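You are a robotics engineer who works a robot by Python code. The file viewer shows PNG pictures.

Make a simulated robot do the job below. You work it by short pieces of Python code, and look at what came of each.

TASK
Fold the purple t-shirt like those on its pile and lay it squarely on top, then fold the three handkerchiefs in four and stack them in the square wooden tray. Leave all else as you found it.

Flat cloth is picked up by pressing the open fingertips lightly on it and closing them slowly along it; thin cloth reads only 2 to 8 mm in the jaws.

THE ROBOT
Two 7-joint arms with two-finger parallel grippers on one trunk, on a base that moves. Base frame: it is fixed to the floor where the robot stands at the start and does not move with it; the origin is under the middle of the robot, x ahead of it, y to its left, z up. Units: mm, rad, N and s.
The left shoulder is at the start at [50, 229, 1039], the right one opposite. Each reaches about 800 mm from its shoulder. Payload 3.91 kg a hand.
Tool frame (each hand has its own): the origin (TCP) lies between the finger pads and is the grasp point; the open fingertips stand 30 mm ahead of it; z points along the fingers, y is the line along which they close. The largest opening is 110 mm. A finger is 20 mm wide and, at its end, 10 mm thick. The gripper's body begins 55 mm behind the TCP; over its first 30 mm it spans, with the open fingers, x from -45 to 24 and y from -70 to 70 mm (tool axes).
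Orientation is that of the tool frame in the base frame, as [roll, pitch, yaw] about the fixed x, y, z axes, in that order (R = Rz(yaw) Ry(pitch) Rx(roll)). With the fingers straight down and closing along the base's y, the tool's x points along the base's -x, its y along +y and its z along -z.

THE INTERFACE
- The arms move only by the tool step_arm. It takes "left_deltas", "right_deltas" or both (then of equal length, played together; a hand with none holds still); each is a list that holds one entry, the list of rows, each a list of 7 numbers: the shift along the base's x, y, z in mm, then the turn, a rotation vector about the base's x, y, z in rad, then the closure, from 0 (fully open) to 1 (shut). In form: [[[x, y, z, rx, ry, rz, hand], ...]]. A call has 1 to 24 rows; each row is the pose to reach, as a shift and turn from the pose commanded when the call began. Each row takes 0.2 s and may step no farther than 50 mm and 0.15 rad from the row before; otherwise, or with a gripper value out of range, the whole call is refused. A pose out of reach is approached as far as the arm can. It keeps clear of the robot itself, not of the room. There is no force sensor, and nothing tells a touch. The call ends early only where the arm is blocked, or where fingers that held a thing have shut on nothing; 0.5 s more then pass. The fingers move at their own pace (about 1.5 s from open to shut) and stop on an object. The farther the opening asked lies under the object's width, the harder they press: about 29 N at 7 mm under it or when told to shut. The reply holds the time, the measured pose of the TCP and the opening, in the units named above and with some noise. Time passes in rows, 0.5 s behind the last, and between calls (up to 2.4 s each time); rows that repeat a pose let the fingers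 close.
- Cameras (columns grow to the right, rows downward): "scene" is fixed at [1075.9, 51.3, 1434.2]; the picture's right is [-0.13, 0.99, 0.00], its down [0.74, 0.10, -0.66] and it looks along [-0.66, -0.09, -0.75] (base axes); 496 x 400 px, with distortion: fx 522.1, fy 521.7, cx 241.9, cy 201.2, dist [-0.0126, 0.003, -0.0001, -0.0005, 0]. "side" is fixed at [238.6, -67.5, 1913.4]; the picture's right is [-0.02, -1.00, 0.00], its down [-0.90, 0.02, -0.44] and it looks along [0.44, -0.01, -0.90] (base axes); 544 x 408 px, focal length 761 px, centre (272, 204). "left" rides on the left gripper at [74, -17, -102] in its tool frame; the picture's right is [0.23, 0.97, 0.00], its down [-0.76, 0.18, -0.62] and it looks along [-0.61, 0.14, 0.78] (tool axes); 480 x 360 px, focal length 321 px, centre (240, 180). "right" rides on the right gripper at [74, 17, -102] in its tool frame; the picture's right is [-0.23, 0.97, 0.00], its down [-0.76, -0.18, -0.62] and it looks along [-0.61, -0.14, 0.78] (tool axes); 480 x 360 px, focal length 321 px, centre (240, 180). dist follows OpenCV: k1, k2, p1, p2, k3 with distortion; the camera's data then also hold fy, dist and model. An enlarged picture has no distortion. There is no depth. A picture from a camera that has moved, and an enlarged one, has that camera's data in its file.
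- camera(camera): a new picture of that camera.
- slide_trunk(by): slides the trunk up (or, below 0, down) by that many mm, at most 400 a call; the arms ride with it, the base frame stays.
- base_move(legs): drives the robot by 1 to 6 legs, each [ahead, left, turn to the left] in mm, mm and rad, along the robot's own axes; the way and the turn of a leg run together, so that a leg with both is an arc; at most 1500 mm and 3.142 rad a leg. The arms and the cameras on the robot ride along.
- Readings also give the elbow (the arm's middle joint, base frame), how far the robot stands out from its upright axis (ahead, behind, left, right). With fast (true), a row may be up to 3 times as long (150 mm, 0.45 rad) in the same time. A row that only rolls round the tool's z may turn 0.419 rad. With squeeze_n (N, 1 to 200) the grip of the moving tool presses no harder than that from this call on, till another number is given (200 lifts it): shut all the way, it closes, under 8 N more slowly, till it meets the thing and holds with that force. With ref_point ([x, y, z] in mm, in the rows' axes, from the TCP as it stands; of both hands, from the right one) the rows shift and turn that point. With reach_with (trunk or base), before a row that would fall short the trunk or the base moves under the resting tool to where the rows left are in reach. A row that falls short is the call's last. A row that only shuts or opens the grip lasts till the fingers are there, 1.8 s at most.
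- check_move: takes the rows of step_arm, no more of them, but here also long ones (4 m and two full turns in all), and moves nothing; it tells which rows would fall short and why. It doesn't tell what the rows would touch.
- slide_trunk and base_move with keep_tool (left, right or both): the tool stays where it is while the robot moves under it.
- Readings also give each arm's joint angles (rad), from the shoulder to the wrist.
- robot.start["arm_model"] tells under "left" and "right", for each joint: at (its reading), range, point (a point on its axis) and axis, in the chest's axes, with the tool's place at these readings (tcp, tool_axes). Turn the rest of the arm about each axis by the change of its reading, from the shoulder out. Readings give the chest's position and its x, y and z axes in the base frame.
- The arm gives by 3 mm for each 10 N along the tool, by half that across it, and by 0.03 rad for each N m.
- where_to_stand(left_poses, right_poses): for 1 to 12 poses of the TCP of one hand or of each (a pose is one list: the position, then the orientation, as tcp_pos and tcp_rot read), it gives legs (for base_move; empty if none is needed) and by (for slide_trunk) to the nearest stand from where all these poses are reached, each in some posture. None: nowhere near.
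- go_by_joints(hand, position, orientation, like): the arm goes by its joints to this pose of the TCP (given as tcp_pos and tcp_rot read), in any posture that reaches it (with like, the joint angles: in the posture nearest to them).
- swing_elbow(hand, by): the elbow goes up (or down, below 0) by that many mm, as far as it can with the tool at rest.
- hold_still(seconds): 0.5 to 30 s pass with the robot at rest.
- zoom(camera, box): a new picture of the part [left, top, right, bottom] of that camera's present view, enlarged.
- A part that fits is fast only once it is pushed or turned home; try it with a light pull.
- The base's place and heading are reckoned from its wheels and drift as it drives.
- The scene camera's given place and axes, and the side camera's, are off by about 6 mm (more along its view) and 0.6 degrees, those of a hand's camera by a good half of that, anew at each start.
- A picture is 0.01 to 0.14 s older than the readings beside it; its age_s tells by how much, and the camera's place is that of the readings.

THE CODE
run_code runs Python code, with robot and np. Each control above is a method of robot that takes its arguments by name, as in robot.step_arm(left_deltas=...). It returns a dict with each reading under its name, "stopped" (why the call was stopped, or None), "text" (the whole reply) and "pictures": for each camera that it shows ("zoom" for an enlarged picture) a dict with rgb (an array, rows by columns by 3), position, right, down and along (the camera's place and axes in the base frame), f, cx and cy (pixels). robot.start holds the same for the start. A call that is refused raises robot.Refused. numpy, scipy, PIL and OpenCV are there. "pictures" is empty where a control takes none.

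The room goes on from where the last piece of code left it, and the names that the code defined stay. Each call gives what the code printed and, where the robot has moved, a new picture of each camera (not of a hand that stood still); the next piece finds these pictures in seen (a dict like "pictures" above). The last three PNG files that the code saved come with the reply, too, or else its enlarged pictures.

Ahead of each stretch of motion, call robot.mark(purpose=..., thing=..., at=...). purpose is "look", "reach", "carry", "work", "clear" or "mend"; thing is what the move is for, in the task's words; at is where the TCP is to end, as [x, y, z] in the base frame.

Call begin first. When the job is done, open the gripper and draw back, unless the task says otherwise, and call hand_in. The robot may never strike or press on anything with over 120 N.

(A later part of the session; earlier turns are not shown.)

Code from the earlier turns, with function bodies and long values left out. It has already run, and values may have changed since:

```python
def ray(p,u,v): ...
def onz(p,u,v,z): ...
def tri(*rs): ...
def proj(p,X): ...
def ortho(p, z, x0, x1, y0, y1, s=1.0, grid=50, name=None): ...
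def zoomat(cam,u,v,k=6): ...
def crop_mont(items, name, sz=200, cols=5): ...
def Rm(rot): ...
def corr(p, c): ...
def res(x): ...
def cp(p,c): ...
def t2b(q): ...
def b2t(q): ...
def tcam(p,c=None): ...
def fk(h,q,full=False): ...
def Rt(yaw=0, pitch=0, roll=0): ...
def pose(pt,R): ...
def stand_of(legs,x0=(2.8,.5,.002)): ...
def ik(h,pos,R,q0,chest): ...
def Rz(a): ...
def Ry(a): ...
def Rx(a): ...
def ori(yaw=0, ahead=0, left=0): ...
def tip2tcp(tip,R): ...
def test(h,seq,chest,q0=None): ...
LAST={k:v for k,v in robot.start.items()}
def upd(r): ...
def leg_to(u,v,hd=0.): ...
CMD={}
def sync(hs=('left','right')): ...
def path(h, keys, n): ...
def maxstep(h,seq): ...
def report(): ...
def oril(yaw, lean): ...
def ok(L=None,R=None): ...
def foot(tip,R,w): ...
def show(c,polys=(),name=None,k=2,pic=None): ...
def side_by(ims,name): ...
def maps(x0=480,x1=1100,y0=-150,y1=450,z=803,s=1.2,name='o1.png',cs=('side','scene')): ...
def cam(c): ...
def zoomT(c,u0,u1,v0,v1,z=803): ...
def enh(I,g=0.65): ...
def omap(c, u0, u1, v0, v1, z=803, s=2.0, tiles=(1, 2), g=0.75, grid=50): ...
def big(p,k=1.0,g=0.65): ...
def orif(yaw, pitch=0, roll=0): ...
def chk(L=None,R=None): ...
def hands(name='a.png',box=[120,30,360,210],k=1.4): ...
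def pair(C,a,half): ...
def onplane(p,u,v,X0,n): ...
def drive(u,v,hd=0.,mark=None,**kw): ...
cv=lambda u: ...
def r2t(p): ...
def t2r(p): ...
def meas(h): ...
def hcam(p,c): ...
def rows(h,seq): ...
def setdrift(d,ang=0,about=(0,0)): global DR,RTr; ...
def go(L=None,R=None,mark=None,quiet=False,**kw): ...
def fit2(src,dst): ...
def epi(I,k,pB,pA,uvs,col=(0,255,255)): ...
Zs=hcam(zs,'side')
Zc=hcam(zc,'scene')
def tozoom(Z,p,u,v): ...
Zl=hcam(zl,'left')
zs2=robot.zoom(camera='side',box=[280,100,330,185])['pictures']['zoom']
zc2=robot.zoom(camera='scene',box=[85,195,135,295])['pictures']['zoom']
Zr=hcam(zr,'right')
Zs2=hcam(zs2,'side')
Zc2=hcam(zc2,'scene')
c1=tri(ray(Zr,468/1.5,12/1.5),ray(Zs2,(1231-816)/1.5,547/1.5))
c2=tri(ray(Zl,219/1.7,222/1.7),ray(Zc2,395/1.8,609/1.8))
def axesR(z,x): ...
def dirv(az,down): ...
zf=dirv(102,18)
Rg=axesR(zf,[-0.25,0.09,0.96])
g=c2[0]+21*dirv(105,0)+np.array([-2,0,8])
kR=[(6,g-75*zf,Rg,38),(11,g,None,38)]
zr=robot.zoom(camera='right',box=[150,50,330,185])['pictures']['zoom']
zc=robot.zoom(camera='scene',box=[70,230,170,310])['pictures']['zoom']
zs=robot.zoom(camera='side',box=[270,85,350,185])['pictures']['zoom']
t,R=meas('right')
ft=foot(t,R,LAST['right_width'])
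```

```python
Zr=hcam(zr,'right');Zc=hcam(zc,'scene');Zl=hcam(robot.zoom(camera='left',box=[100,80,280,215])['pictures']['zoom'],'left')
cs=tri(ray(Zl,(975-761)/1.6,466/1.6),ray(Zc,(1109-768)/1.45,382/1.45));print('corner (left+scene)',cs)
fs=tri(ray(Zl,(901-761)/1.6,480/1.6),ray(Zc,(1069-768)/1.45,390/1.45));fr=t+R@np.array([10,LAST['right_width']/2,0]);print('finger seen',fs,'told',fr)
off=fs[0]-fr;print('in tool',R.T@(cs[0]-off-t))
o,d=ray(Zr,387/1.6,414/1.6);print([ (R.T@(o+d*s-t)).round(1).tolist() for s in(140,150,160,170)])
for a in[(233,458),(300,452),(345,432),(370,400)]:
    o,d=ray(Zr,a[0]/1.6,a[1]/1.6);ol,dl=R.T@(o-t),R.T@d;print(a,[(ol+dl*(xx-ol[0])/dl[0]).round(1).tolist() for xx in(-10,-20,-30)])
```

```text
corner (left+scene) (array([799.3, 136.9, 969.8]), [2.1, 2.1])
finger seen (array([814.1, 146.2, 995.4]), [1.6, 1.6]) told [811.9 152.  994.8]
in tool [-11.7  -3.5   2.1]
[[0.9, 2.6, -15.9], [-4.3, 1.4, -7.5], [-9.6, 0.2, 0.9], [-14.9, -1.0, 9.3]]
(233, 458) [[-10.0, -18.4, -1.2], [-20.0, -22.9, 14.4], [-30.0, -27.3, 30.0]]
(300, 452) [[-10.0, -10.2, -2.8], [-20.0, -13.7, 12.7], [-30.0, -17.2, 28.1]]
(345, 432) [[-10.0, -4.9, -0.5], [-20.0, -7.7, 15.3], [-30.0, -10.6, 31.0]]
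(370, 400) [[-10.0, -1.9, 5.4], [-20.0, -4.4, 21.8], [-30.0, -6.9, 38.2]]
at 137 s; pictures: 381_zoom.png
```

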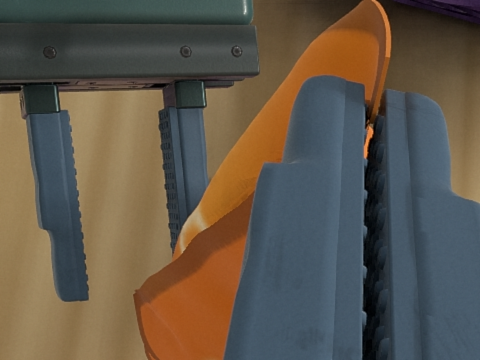

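```python
Zs=hcam(zs,'side');Rr=hcam(cam('right'),'right');Rr['position']=Rr['position']+off
k1=tri(ray(Rr,162/1.6,317/1.6),ray(Zs,340/1.4,515/1.4));print(k1)
for a in[(185,288),(210,268),(240,255),(330,248)]: print(onz(Rr,a[0]/1.6,a[1]/1.6,k1[0][2]),onz(Rr,a[0]/1.6,a[1]/1.6,k1[0][2]+8))
print('hem',tri(ray(Rr,125/1.6,240/1.6),ray(Zs,351/1.4,420/1.4)))
zf=dirv(48,18);Rg=axesR(zf,[0,0.1,1]);g=c1[0]+20*dirv(48,0)+np.array([0,0,9]);print(g)
kR=[(3,[803,100,992],None,None),(9,g-68*zf,Rg,28)]
if ok(None,kR):
    r=go(None,kR,mark=('mend','orange handkerchief'))
```

```text
(array([740.4, 101. , 961.2]), [0.4, 0.4])
[743.  112.7 961.2] [747.7 108.3 969.2]
[747.7 121.7 961.2] [752.1 116.7 969.2]
[755.3 128.7 961.2] [759.3 123.3 969.2]
[783.6 137.6 961.2] [785.9 131.7 969.2]
hem (array([745.6, 101.3, 999.6]), [0.2, 0.2])
[754.4 111.2 969.9]
NOT OK {'right': (np.float64(29.0), 0.167)} right hand would fall short: row 9 (row 9: joint 5 at its end (1 is at the shoulder); short by 30.0 mm and 0.175 rad; another posture of the arm reaches the last pose; with reach_with the robot looks for a place from which the rows are in reach)
at 137 s; pictures: scene, side
```

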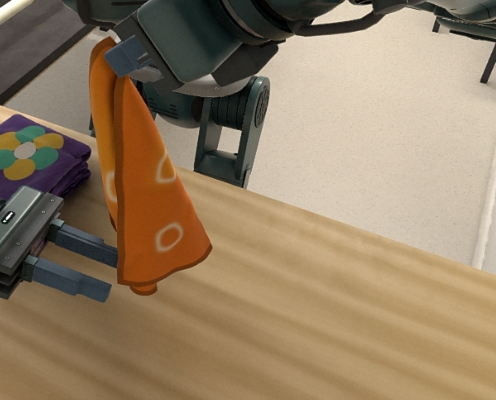

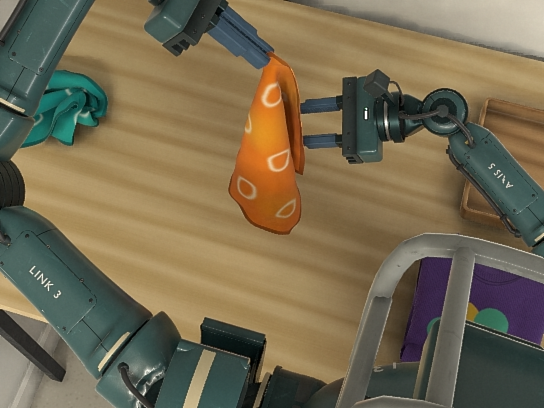

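```python
zf=dirv(68,22);Rg=axesR(zf,[0.08,0.03,1]);g=c1[0]+20*dirv(68,0)+np.array([0,0,8]);print(g)
kR=[(3,[800,80,1000],axesR(dirv(98,19),[-0.2,0.09,0.96]),None),(9,g-62*zf,Rg,28)]
if ok(None,kR):
    r=go(None,kR,mark=('mend','orange handkerchief'))
```

```text
[748.5 114.9 968.9]
left tip [ 740.2  150.4 1212.1] err [0.2 0.4 0.1] rot err 0.2 w 1.8 q [2.103, 1.145, -1.609, 1.454, 2.627, -1.672, 2.084]
right tip [726.6  61.2 992.2] err [-0.3 -0.4  0. ] rot err 0.2 w 28.3 q [1.011, 0.307, -1.25, 2.056, -2.532, 0.831, 0.602]
elbows [ 496.2  392.3 1208.9] [ 639.7 -414.1  981. ]
at 139 s; pictures: scene, right, side
```

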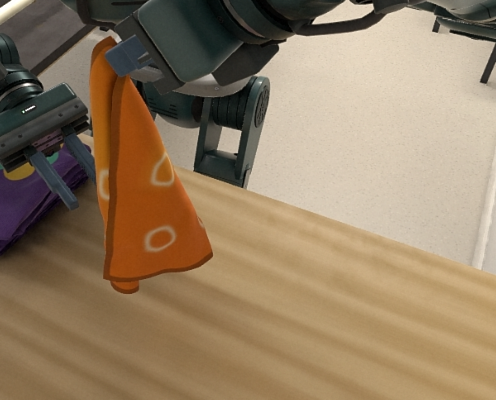

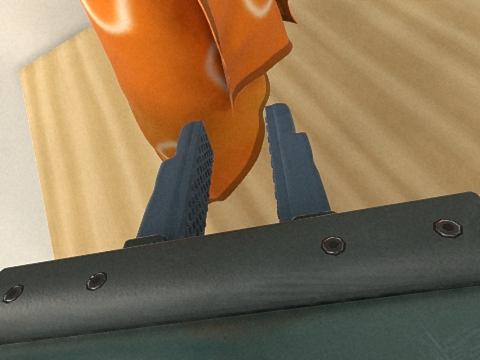

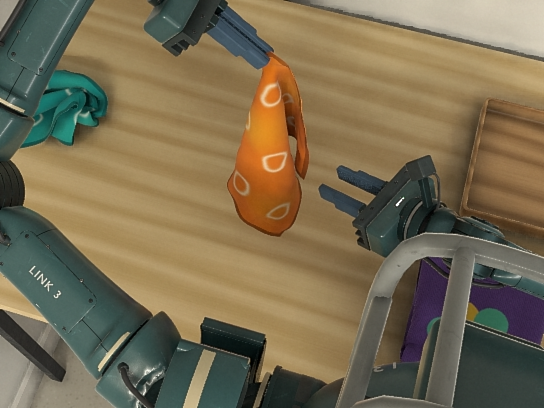

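```python
zr=robot.zoom(camera='right',box=[165,20,325,150])['pictures']['zoom'];zs=robot.zoom(camera='side',box=[280,130,365,205])['pictures']['zoom']
t,R=meas('right');ft=foot(t,R,LAST['right_width'])
side_by([enh(show('right',ft,k=1.6,pic=zr),.8),enh(show('side',ft,k=1.4,pic=zs),.8)],'a.png')
```

```text
at 140 s; pictures: a.png
```

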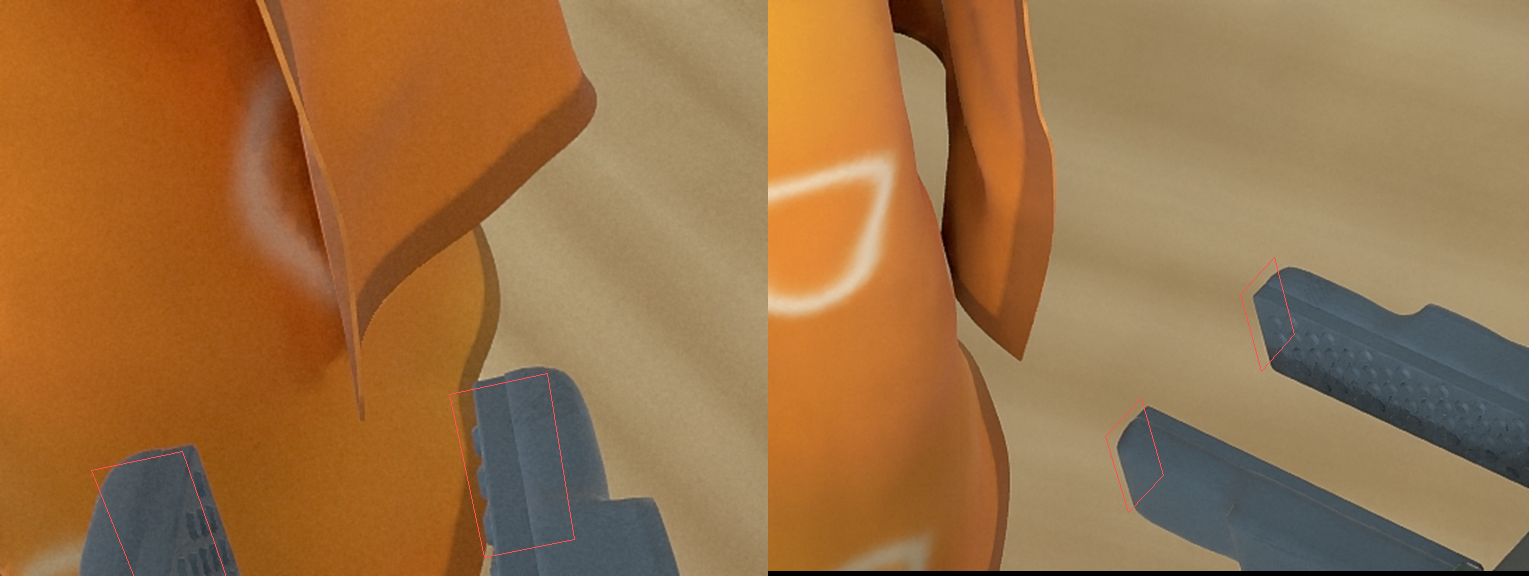

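```python
Zr=hcam(zr,'right');Zs=hcam(zs,'side');Zr['position']=Zr['position']+np.array([0,-2,0])
k1=tri(ray(Zr,362/1.6,419/1.6),ray(Zs,(1021-768)/1.4,360/1.4));q=R.T@(k1[0]-(t+[0,-2,0]));print(k1,q)
g=CMD['right'][0]+R@(q-np.array([-13,0,-17]));print(g)
kR=[(3,g-28*zf,None,22),(6,g,None,22),(7,None,None,22),(10,None,None,0),(11,None,None,0)]
if ok(None,kR):
    r=go(None,kR,mark=('reach','orange handkerchief'))
    side_by([big(robot.zoom(camera='right',box=[150,50,330,185])['pictures']['zoom'],1.6,.8),big(robot.zoom(camera='side',box=[270,130,355,205])['pictures']['zoom'],1.4,.8)],'a.png')
```

```text
(array([739.5,  96.3, 960.1]), [0.6, 0.6]) [-15.3  -1.1  48.4]
[748.3 117.5 965.8]
left tip [ 740.1  150.5 1212.3] err [0.1 0.5 0.3] rot err 0.3 w 1.8 q [2.101, 1.147, -1.611, 1.457, 2.627, -1.67, 2.082]
right tip [748.4 118.  966.2] err [0.1 0.5 0.5] rot err 0.3 w 1.8 q [1.002, 0.14, -1.3, 1.813, -2.578, 0.744, 0.565]
elbows [ 496.1  392.  1210. ] [ 644.3 -361.8  973.9]
at 143 s; pictures: scene, right, side, a.png
```

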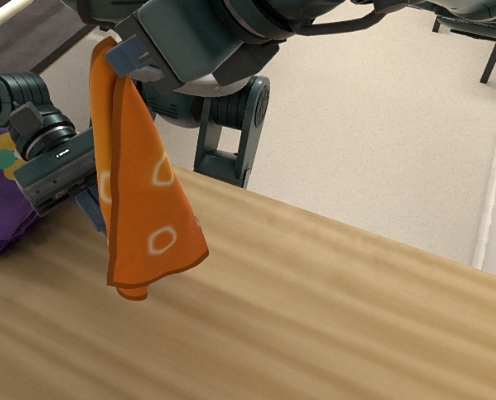

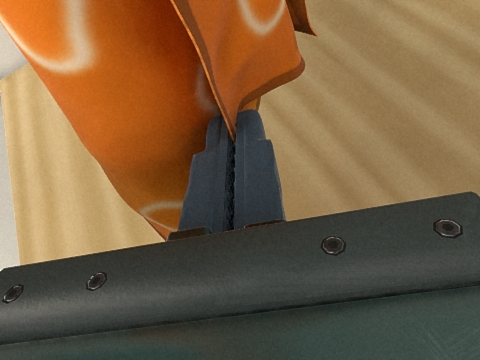

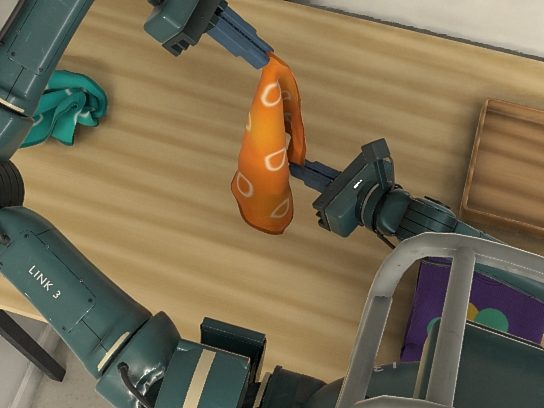

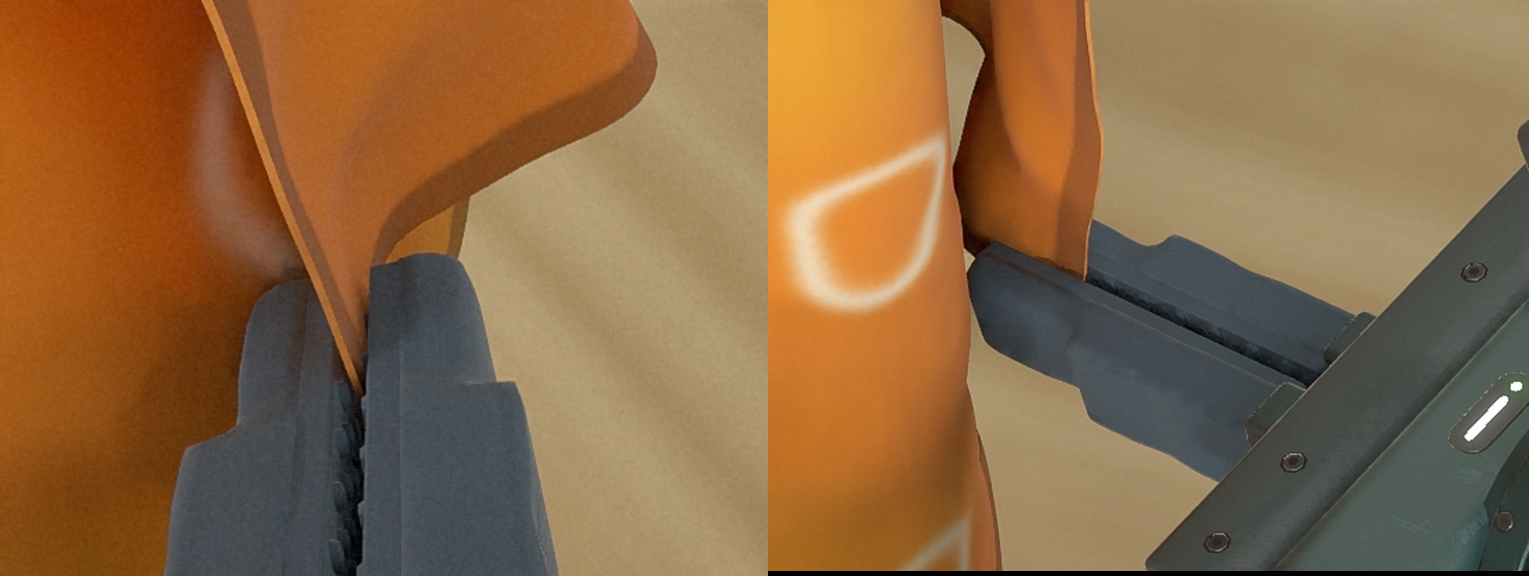

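```python
kL=[(7,[770,200,1170],orif(88,-55,-8),None),(14,[800,236,1115],orif(92,-58,-15),None),(15,None,None,None)]
kR=[(7,[775,35,1030],orif(-100,-38,10),None),(14,[800,2,1115],orif(-90,-5,22),None),(15,None,None,None)]
if ok(kL,kR):
    r=go(kL,kR,mark=('work','orange handkerchief'))
```

```text
left tip [ 800.1  236.1 1115.6] err [0.1 0.1 0.6] rot err 0.1 w 1.8 q [1.829, 1.295, -1.609, 1.34, 2.587, -1.492, 1.573]
right tip [ 800.3    2.3 1115.3] err [0.3 0.3 0.3] rot err 0.4 w 1.8 q [1.897, -0.051, -1.365, 1.337, -1.66, 1.682, -0.188]
elbows [ 469.8  410.7 1162.2] [ 670.7 -302.4 1239. ]
at 146 s; pictures: scene, right, left, side
```

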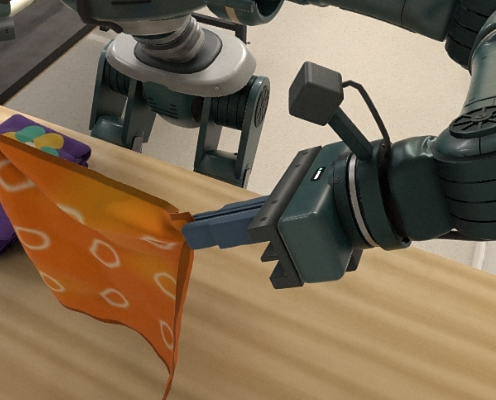

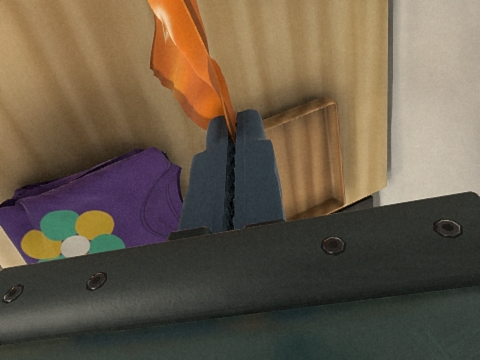

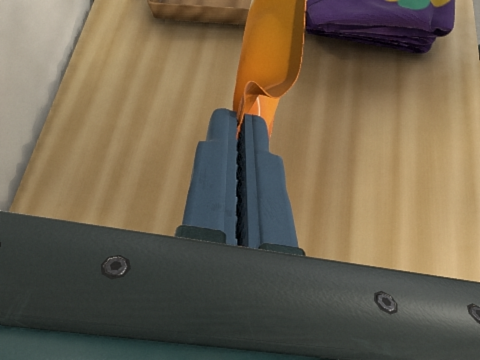

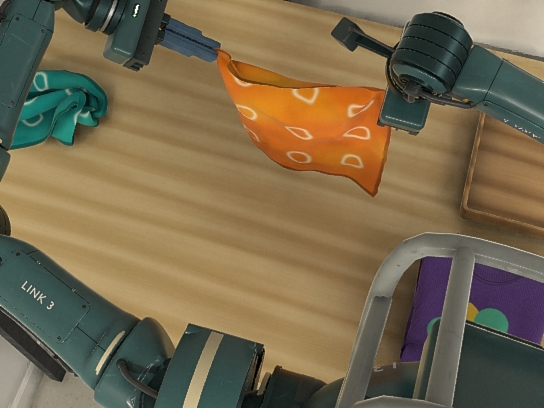

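```python
big(robot.zoom(camera='side',box=[200,30,420,205])['pictures']['zoom'],1.8,.9).save('a.png');big(robot.zoom(camera='scene',box=[0,120,260,400])['pictures']['zoom'],1.9,.8).save('b.png')
hands('c.png',box=[140,0,340,150])
```

```text
at 148 s; pictures: a.png, b.png, c.png
```

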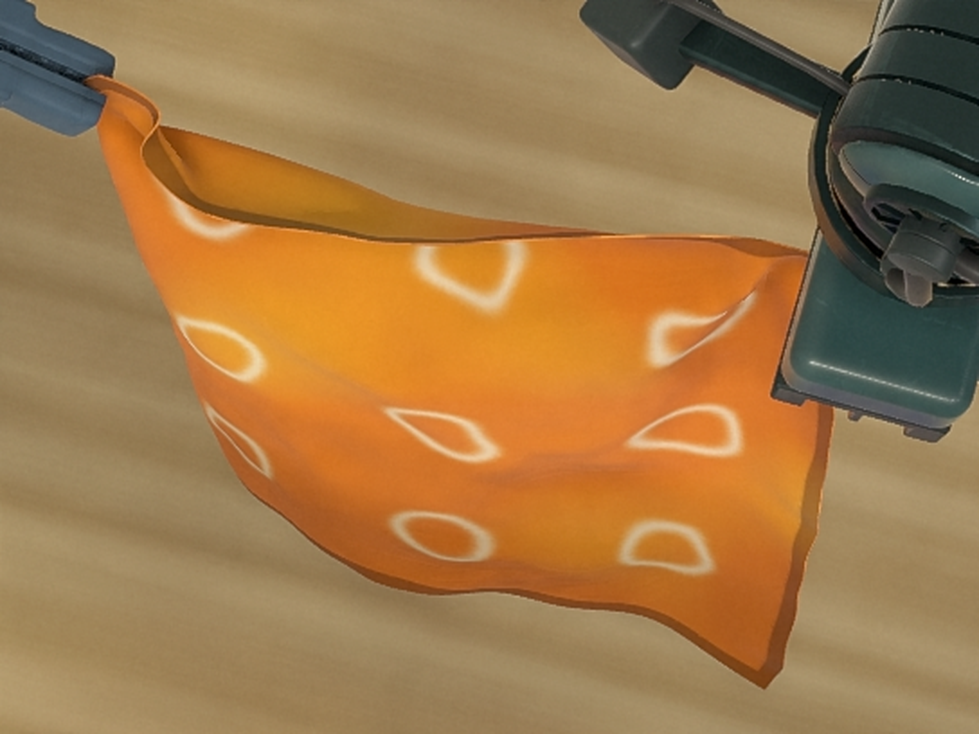

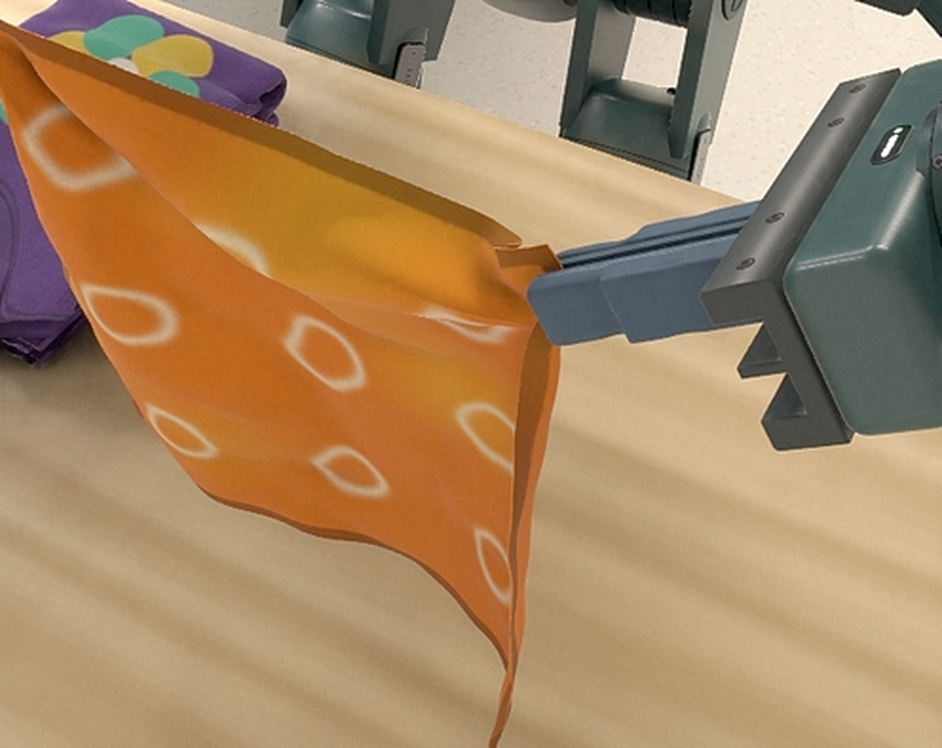

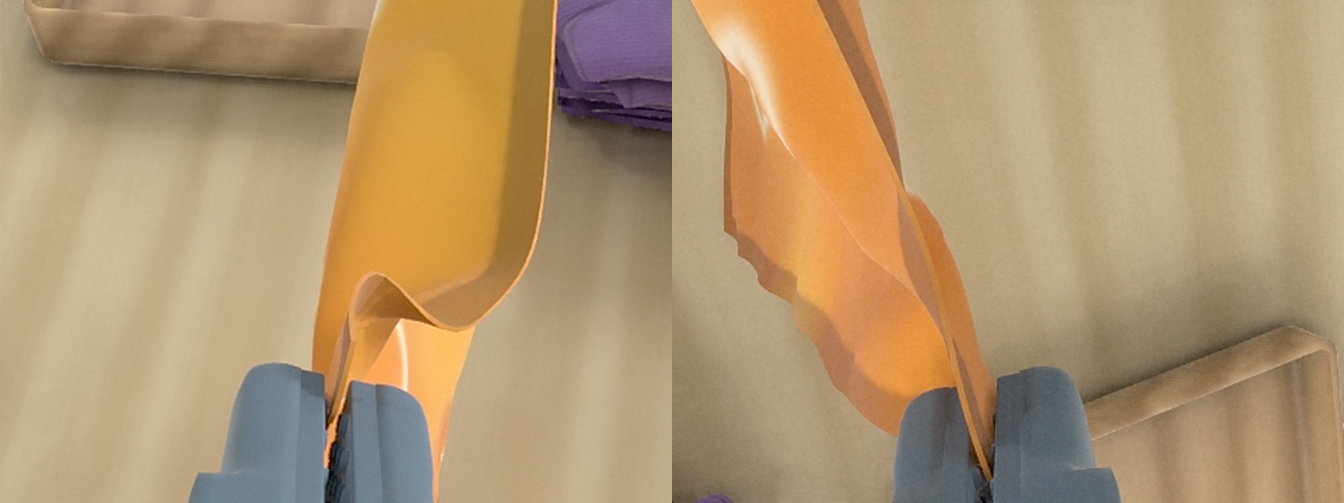

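```python
def Lo(lean,pitch=-40): return Ry(-lean)@orif(90,pitch,0)
def Ro(lean,pitch=-3): return Ry(-lean)@orif(-90,pitch,0)
vR,vL=-58,188
kL=[];kR=[]
for n,u,z,le in[(5,700,1080,10),(6,700,1075,10),(8,738,1046,10),(12,805,1018,12),(16,875,974,16),(20,935,930,20)]:
    kL.append((n,[u,vL,z],Lo(le),None));kR.append((n,[u,vR,z],Ro(le),None))
if ok(kL,kR):
    r=go(kL,kR,mark=('work','orange handkerchief'))
    omap('side',700,1020,-130,260,z=801,s=2.5).save('a.png');omap('scene',700,920,-130,260,z=801,s=2.5).save('b.png')
```

```text
left tip [934.8 187.9 930.6] err [-0.2 -0.1  0.6] rot err 0.4 w 1.8 q [1.553, 0.897, -1.712, 1.049, 2.375, -1.11, 1.351]
right tip [935.6 -57.9 930.1] err [0.6 0.1 0.1] rot err 0.2 w 1.8 q [1.6, -0.002, -1.621, 1.019, -1.794, 1.323, -0.508]
elbows [ 579.1  349.3 1128.9] [ 689.6 -317.3 1144. ]
at 153 s; pictures: scene, right, left, side, a.png, b.png
```

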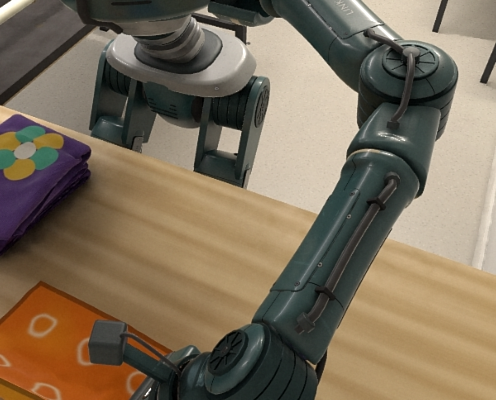

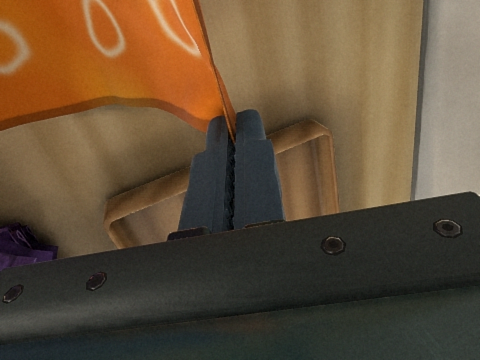

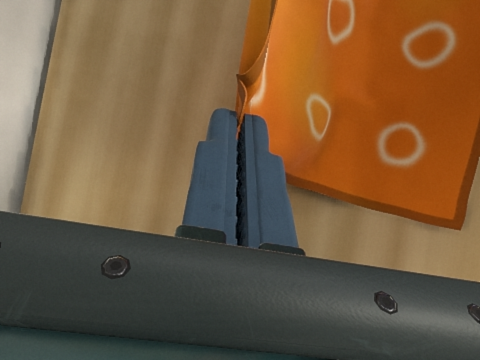

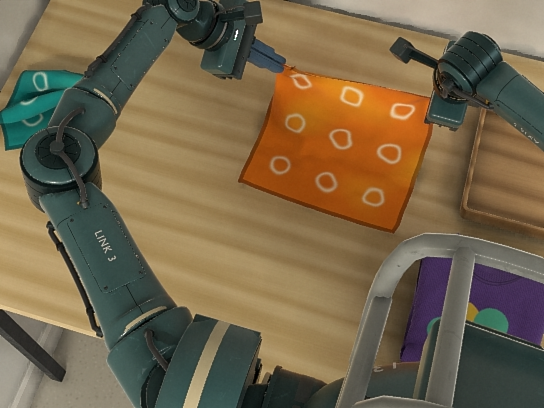

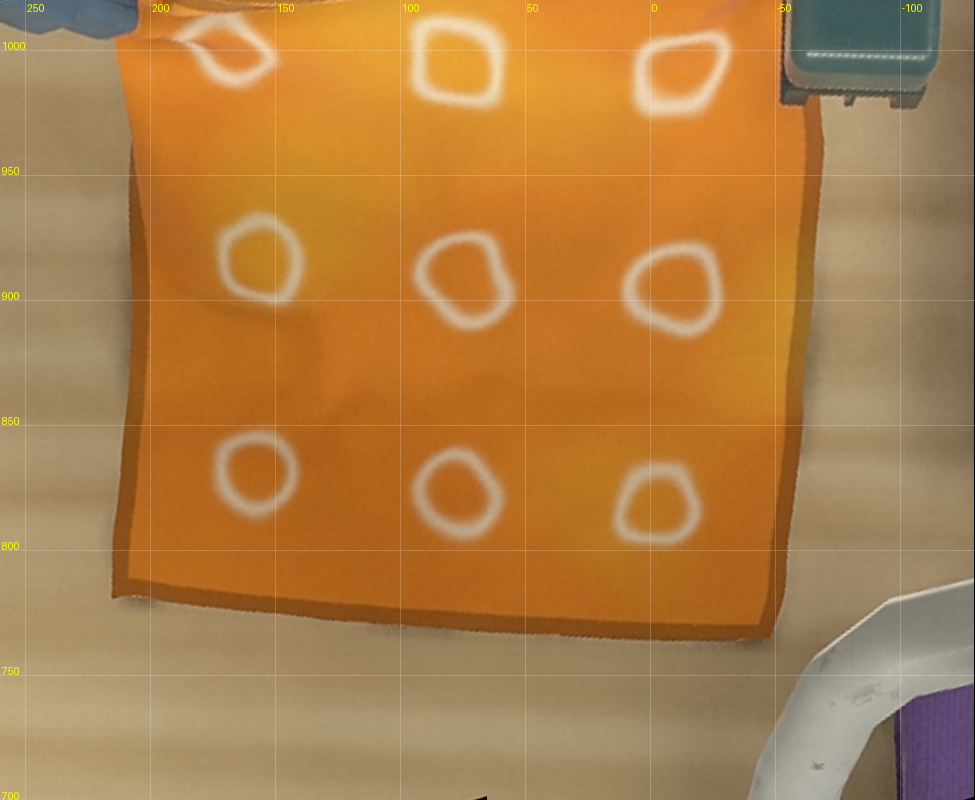

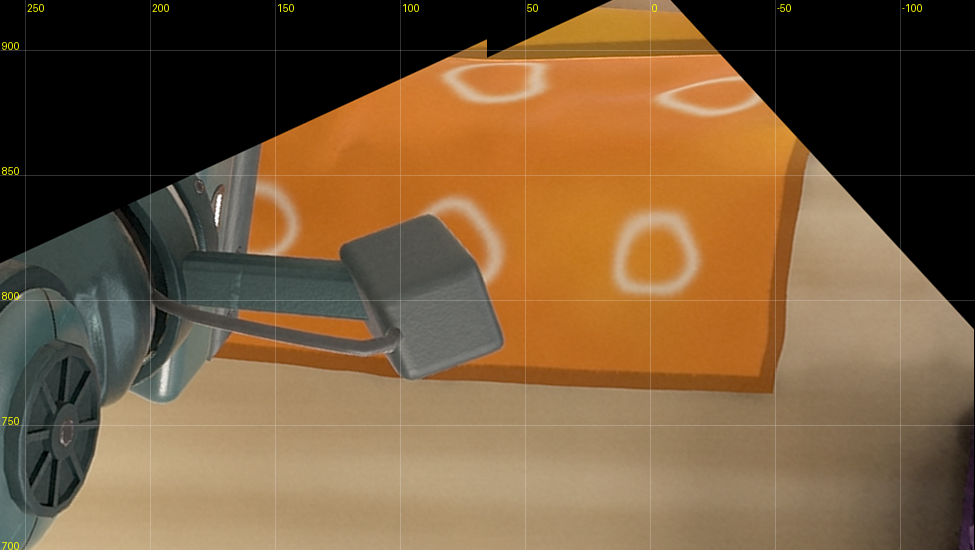

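```python
Y=Rz(-3.7)
kL=[(4,[900,198,908],Y@Lo(20,-38),None),(8,[852,205,876],Y@Lo(22,-36),None),(11,[818,208,843],Y@Lo(24,-34),None),(14,[799,210,816],Y@Lo(25,-32),None)]
kR=[(4,[893,-47,908],Y@Ro(24,0),None),(8,[840,-40,876],Y@Ro(30,4),None),(11,[804,-37,842],Y@Ro(35,6),None),(14,[784,-35,813],Y@Ro(38,8),None)]
if ok(kL,kR):
    r=go(kL,kR,mark=('work','orange handkerchief'))
    omap('side',700,1020,-130,260,z=803,s=2.5).save('a.png');hands('b.png',box=[100,10,380,220])
```

```text
left tip [798.7 210.6 816.8] err [-0.3  0.6  0.8] rot err 0.2 w 1.8 q [1.395, 1.307, -1.838, 1.665, 2.161, -0.684, 1.307]
right tip [784.  -35.3 813.5] err [-0.  -0.3  0.5] rot err 0.4 w 1.8 q [1.478, -0.147, -1.969, 1.55, -2.255, 1.534, 0.421]
elbows [ 466.4  411.7 1112.8] [ 681.1 -273.5 1099.9]
at 156 s; pictures: scene, right, left, side, a.png, b.png
```

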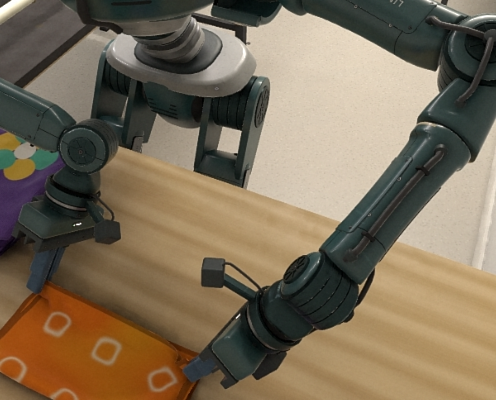

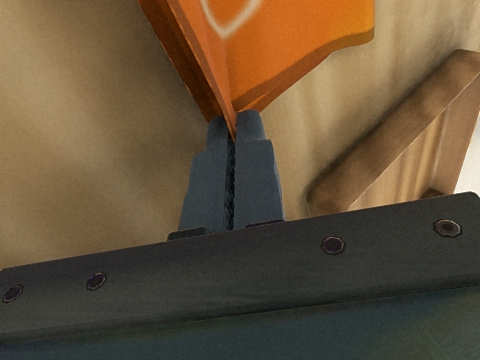

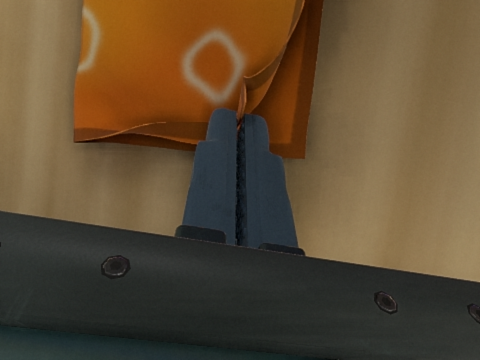

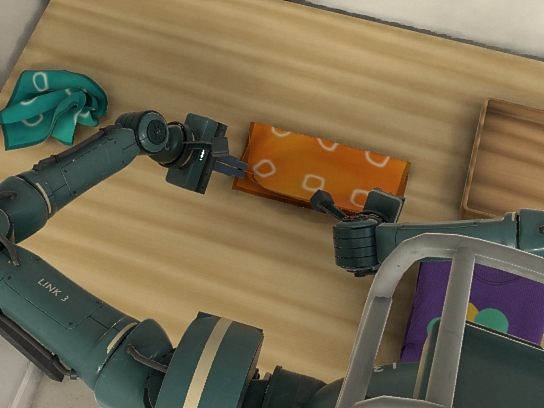

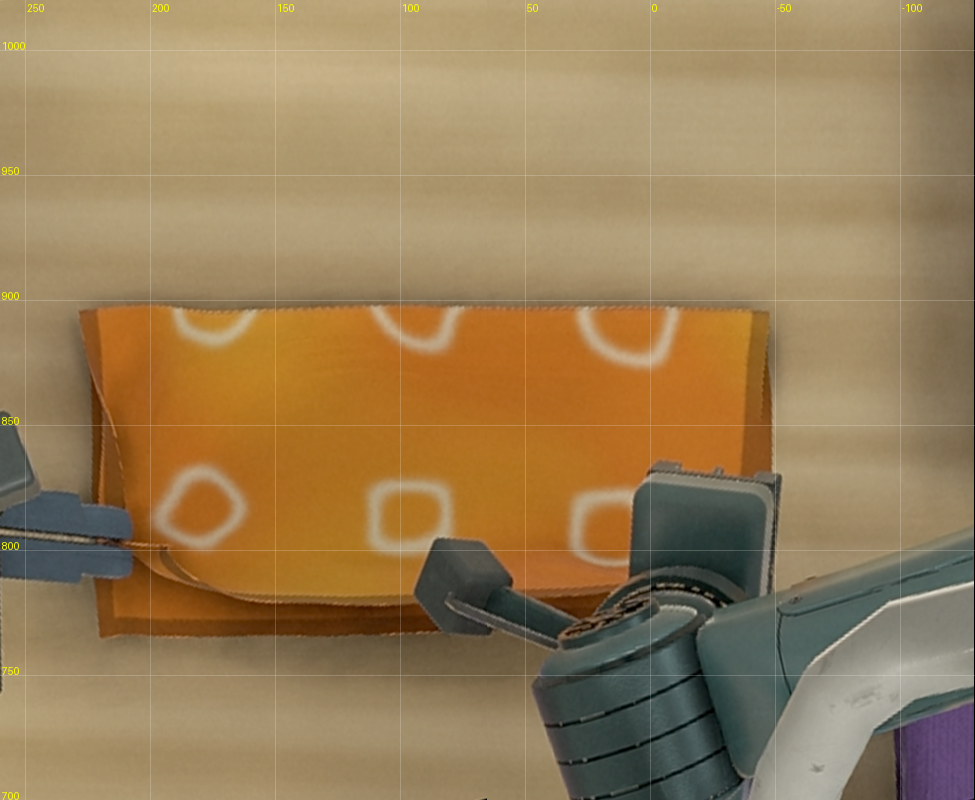

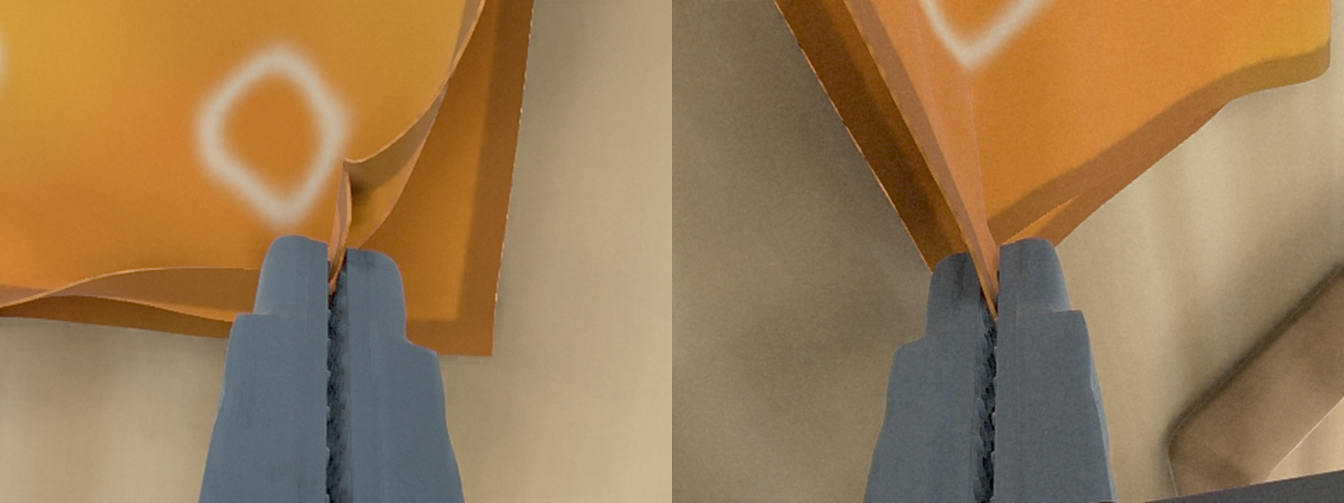

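```python
kL=[(2,[797,211,817],None,14),(6,[762,226,819],Y@Lo(25,-32),18),(10,[760,235,890],Y@Lo(15,-20),30)]
kR=[(2,[783,-35,815],None,14),(6,[758,-37,828],Y@Ro(32,8),18),(10,[745,-20,895],Y@Ro(20,6),30)]
if ok(kL,kR):
    r=go(kL,kR,mark=('clear','orange handkerchief'))
    omap('side',700,950,-100,260,z=803,s=2.7).save('a.png');omap('scene',700,950,-100,260,z=803,s=2.7).save('b.png')
```

```text
left tip [760.1 235.3 890.6] err [0.1 0.3 0.6] rot err 0.1 w 30.2 q [1.581, 1.424, -1.726, 1.873, 1.791, -1.079, 1.812]
right tip [745.1 -20.2 895.3] err [ 0.1 -0.2  0.3] rot err 0.1 w 30.4 q [1.581, -0.086, -1.688, 1.59, -1.885, 1.623, 0.209]
elbows [ 434.9  421.1 1133. ] [ 686.9 -290.5 1136.1]
at 164 s; pictures: scene, right, left, side, a.png, b.png
```

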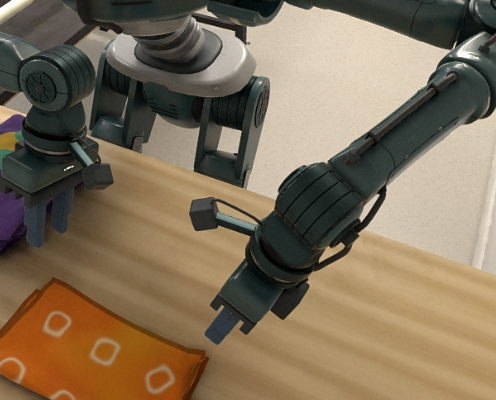

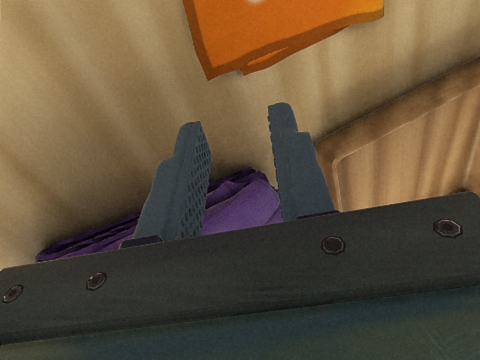

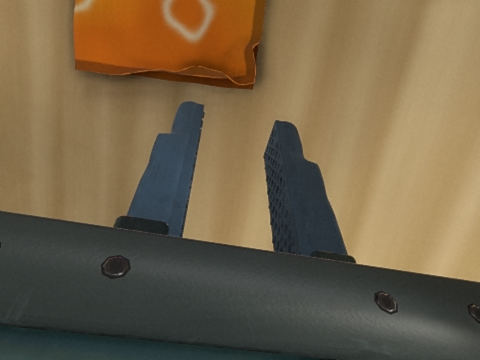

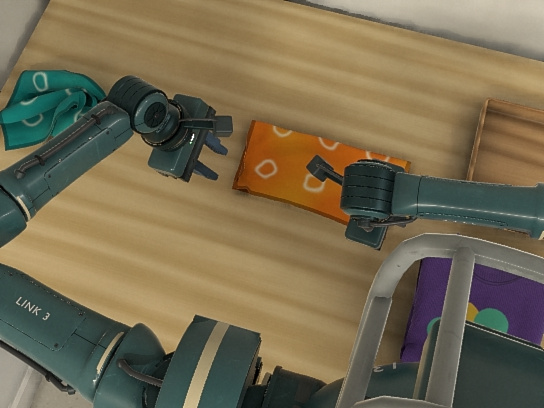

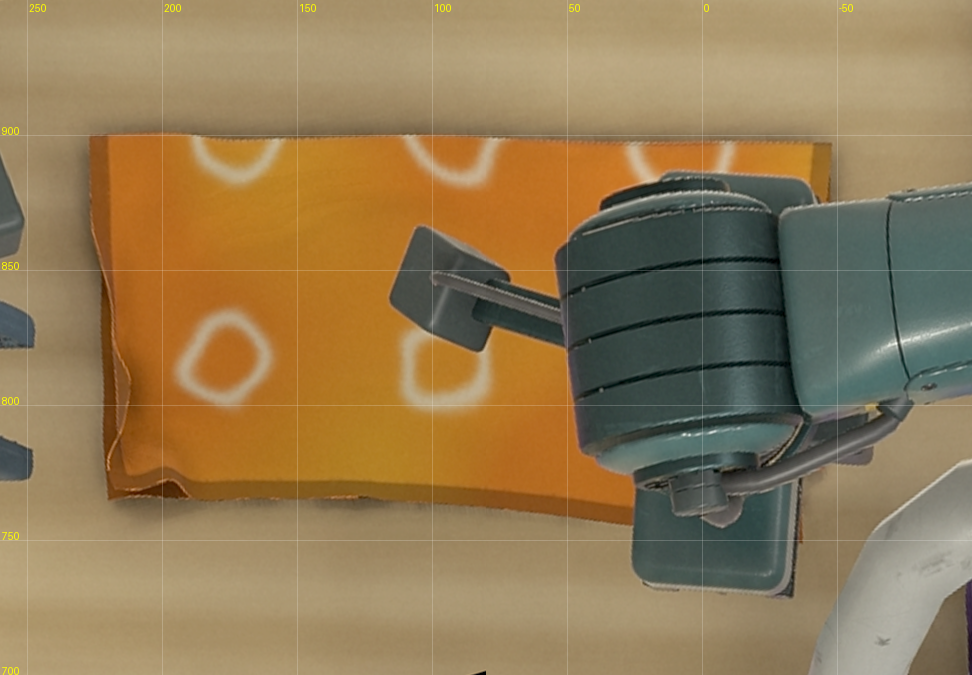

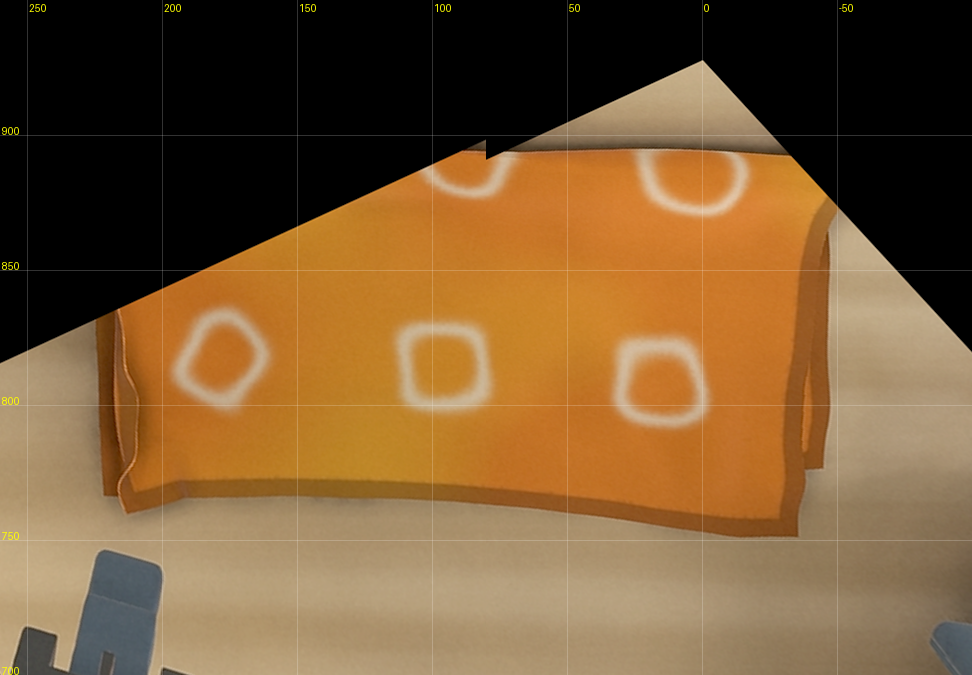

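```python
kR=[(5,[862,-18,835],Ro(4,0),8),(8,[870,-20,802],Ro(0,0),8),(9,None,None,None),(14,[897,-27,802],None,None)]
kL=[(8,[790,250,900],Rz(-30)@Lo(5,-5),30)]
if ok(None,kR):
    r=go(None,kR,mark=('mend','orange handkerchief'))
    omap('side',700,950,-100,260,z=803,s=2.7).save('a.png');omap('scene',700,950,-100,260,z=803,s=2.7).save('b.png')
```

```text
NOT OK {'right': (np.float64(38.1), 0.062)} right hand would fall short: row 14 (row 14: joint 2 at its end (1 is at the shoulder); short by 7.0 mm and 0.0 rad; the last pose is in reach with the trunk moved by -50.0 mm; with reach_with the robot looks for a place from which the rows are in reach)
at 164 s; pictures: scene, side
```

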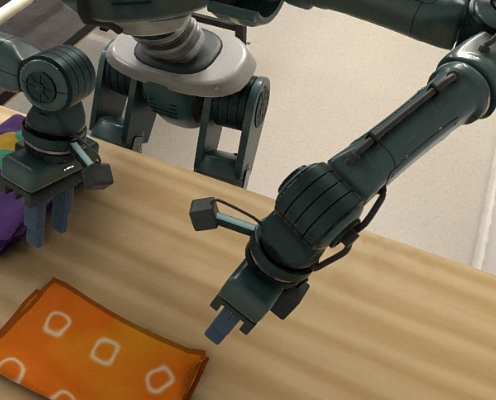

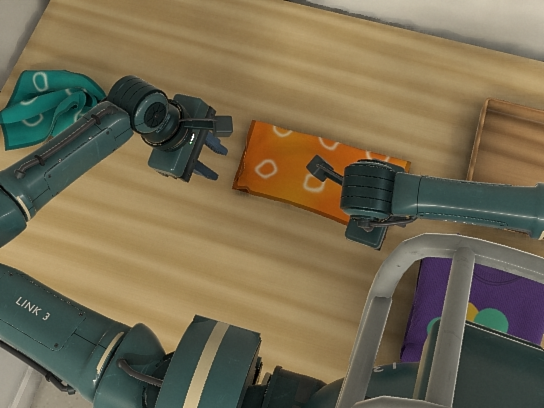

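```python
kR=[(5,[868,-18,837],Ro(12,-4),4),(8,[876,-20,803.8],Ro(10,-4),4),(9,None,None,None),(14,[903,-27,803.8],None,None)]
if ok(None,kR):
    r=go(None,kR,mark=('mend','orange handkerchief'))
    omap('side',700,950,-100,260,z=803,s=2.7).save('a.png');omap('scene',700,950,-100,260,z=803,s=2.7).save('b.png')
```

```text
left tip [760.1 235.2 890.5] err [0.1 0.2 0.5] rot err 0.1 w 30.2 q [1.581, 1.424, -1.726, 1.873, 1.791, -1.079, 1.812]
right tip [903.1 -26.7 803.9] err [0.1 0.3 0.1] rot err 0.4 w 3.9 q [1.37, -0.15, -1.641, 0.768, -1.787, 1.239, -0.607]
elbows [ 434.9  421.1 1133. ] [ 676.1 -271.  1073.1]
at 167 s; pictures: scene, right, side, a.png, b.png
```

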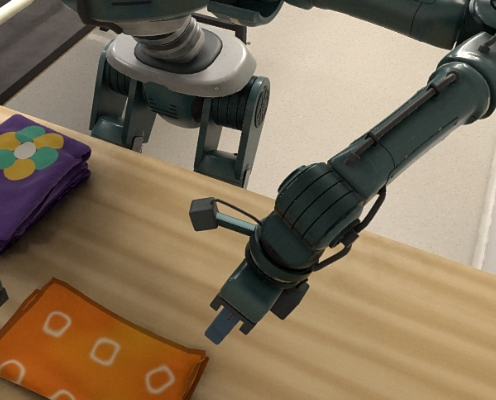

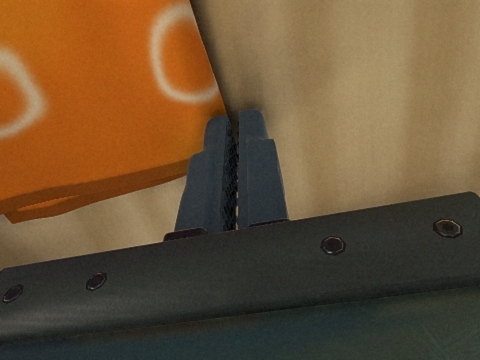

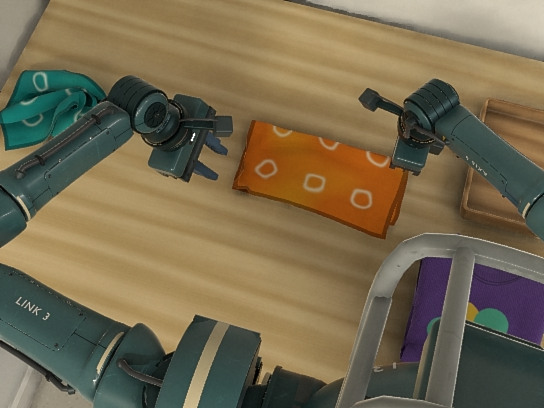

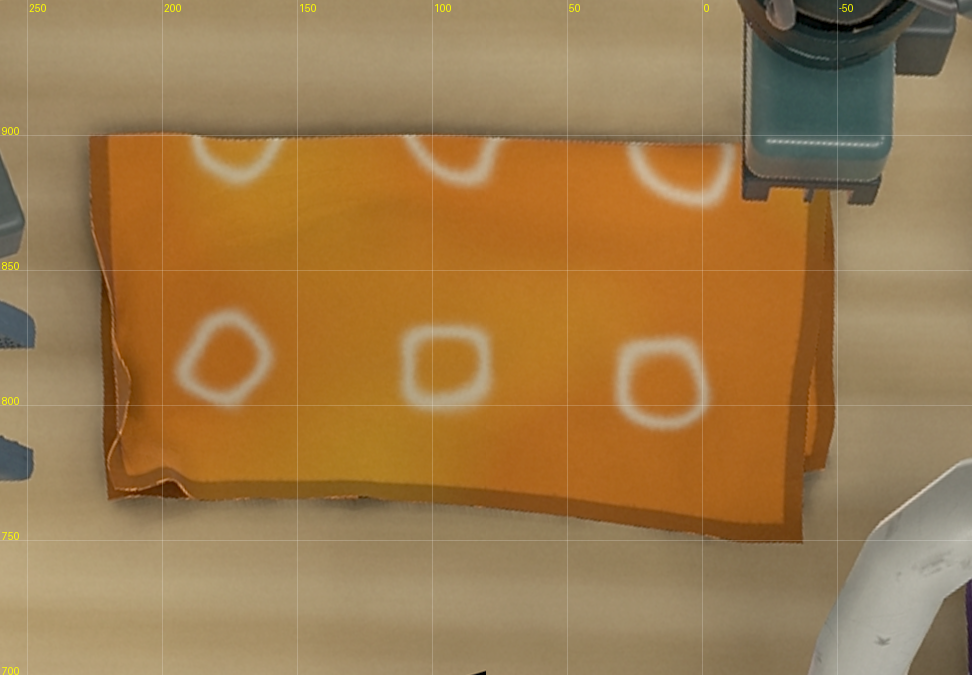

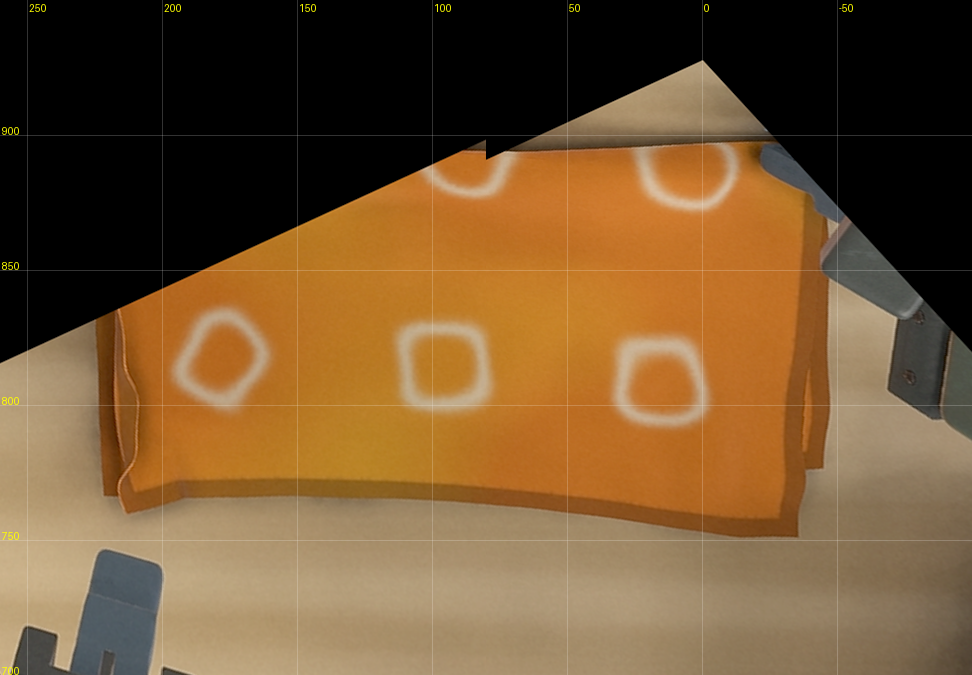

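```python
kR=[(2,[890,-22,818],None,None),(4,[868,-16,812],None,None),(6,[866,-16,800.5],None,None),(7,None,None,None),(12,[892,-23,800.5],None,None)]
if ok(None,kR):
    r=go(None,kR,mark=('mend','orange handkerchief'))
    omap('side',700,950,-100,260,z=803,s=2.7).save('a.png');omap('scene',700,950,-100,260,z=803,s=2.7).save('b.png')
```

```text
left tip [759.9 235.3 890.6] err [-0.1  0.3  0.6] rot err 0.1 w 30.2 q [1.581, 1.424, -1.726, 1.873, 1.791, -1.079, 1.812]
right tip [891.2 -23.2 801.2] err [-0.8 -0.2  0.7] rot err 0.4 w 3.9 q [1.367, -0.133, -1.655, 0.836, -1.798, 1.241, -0.552]
elbows [ 434.9  421.1 1133. ] [ 677.2 -277.1 1071.9]
at 170 s; pictures: scene, right, side, a.png, b.png
```

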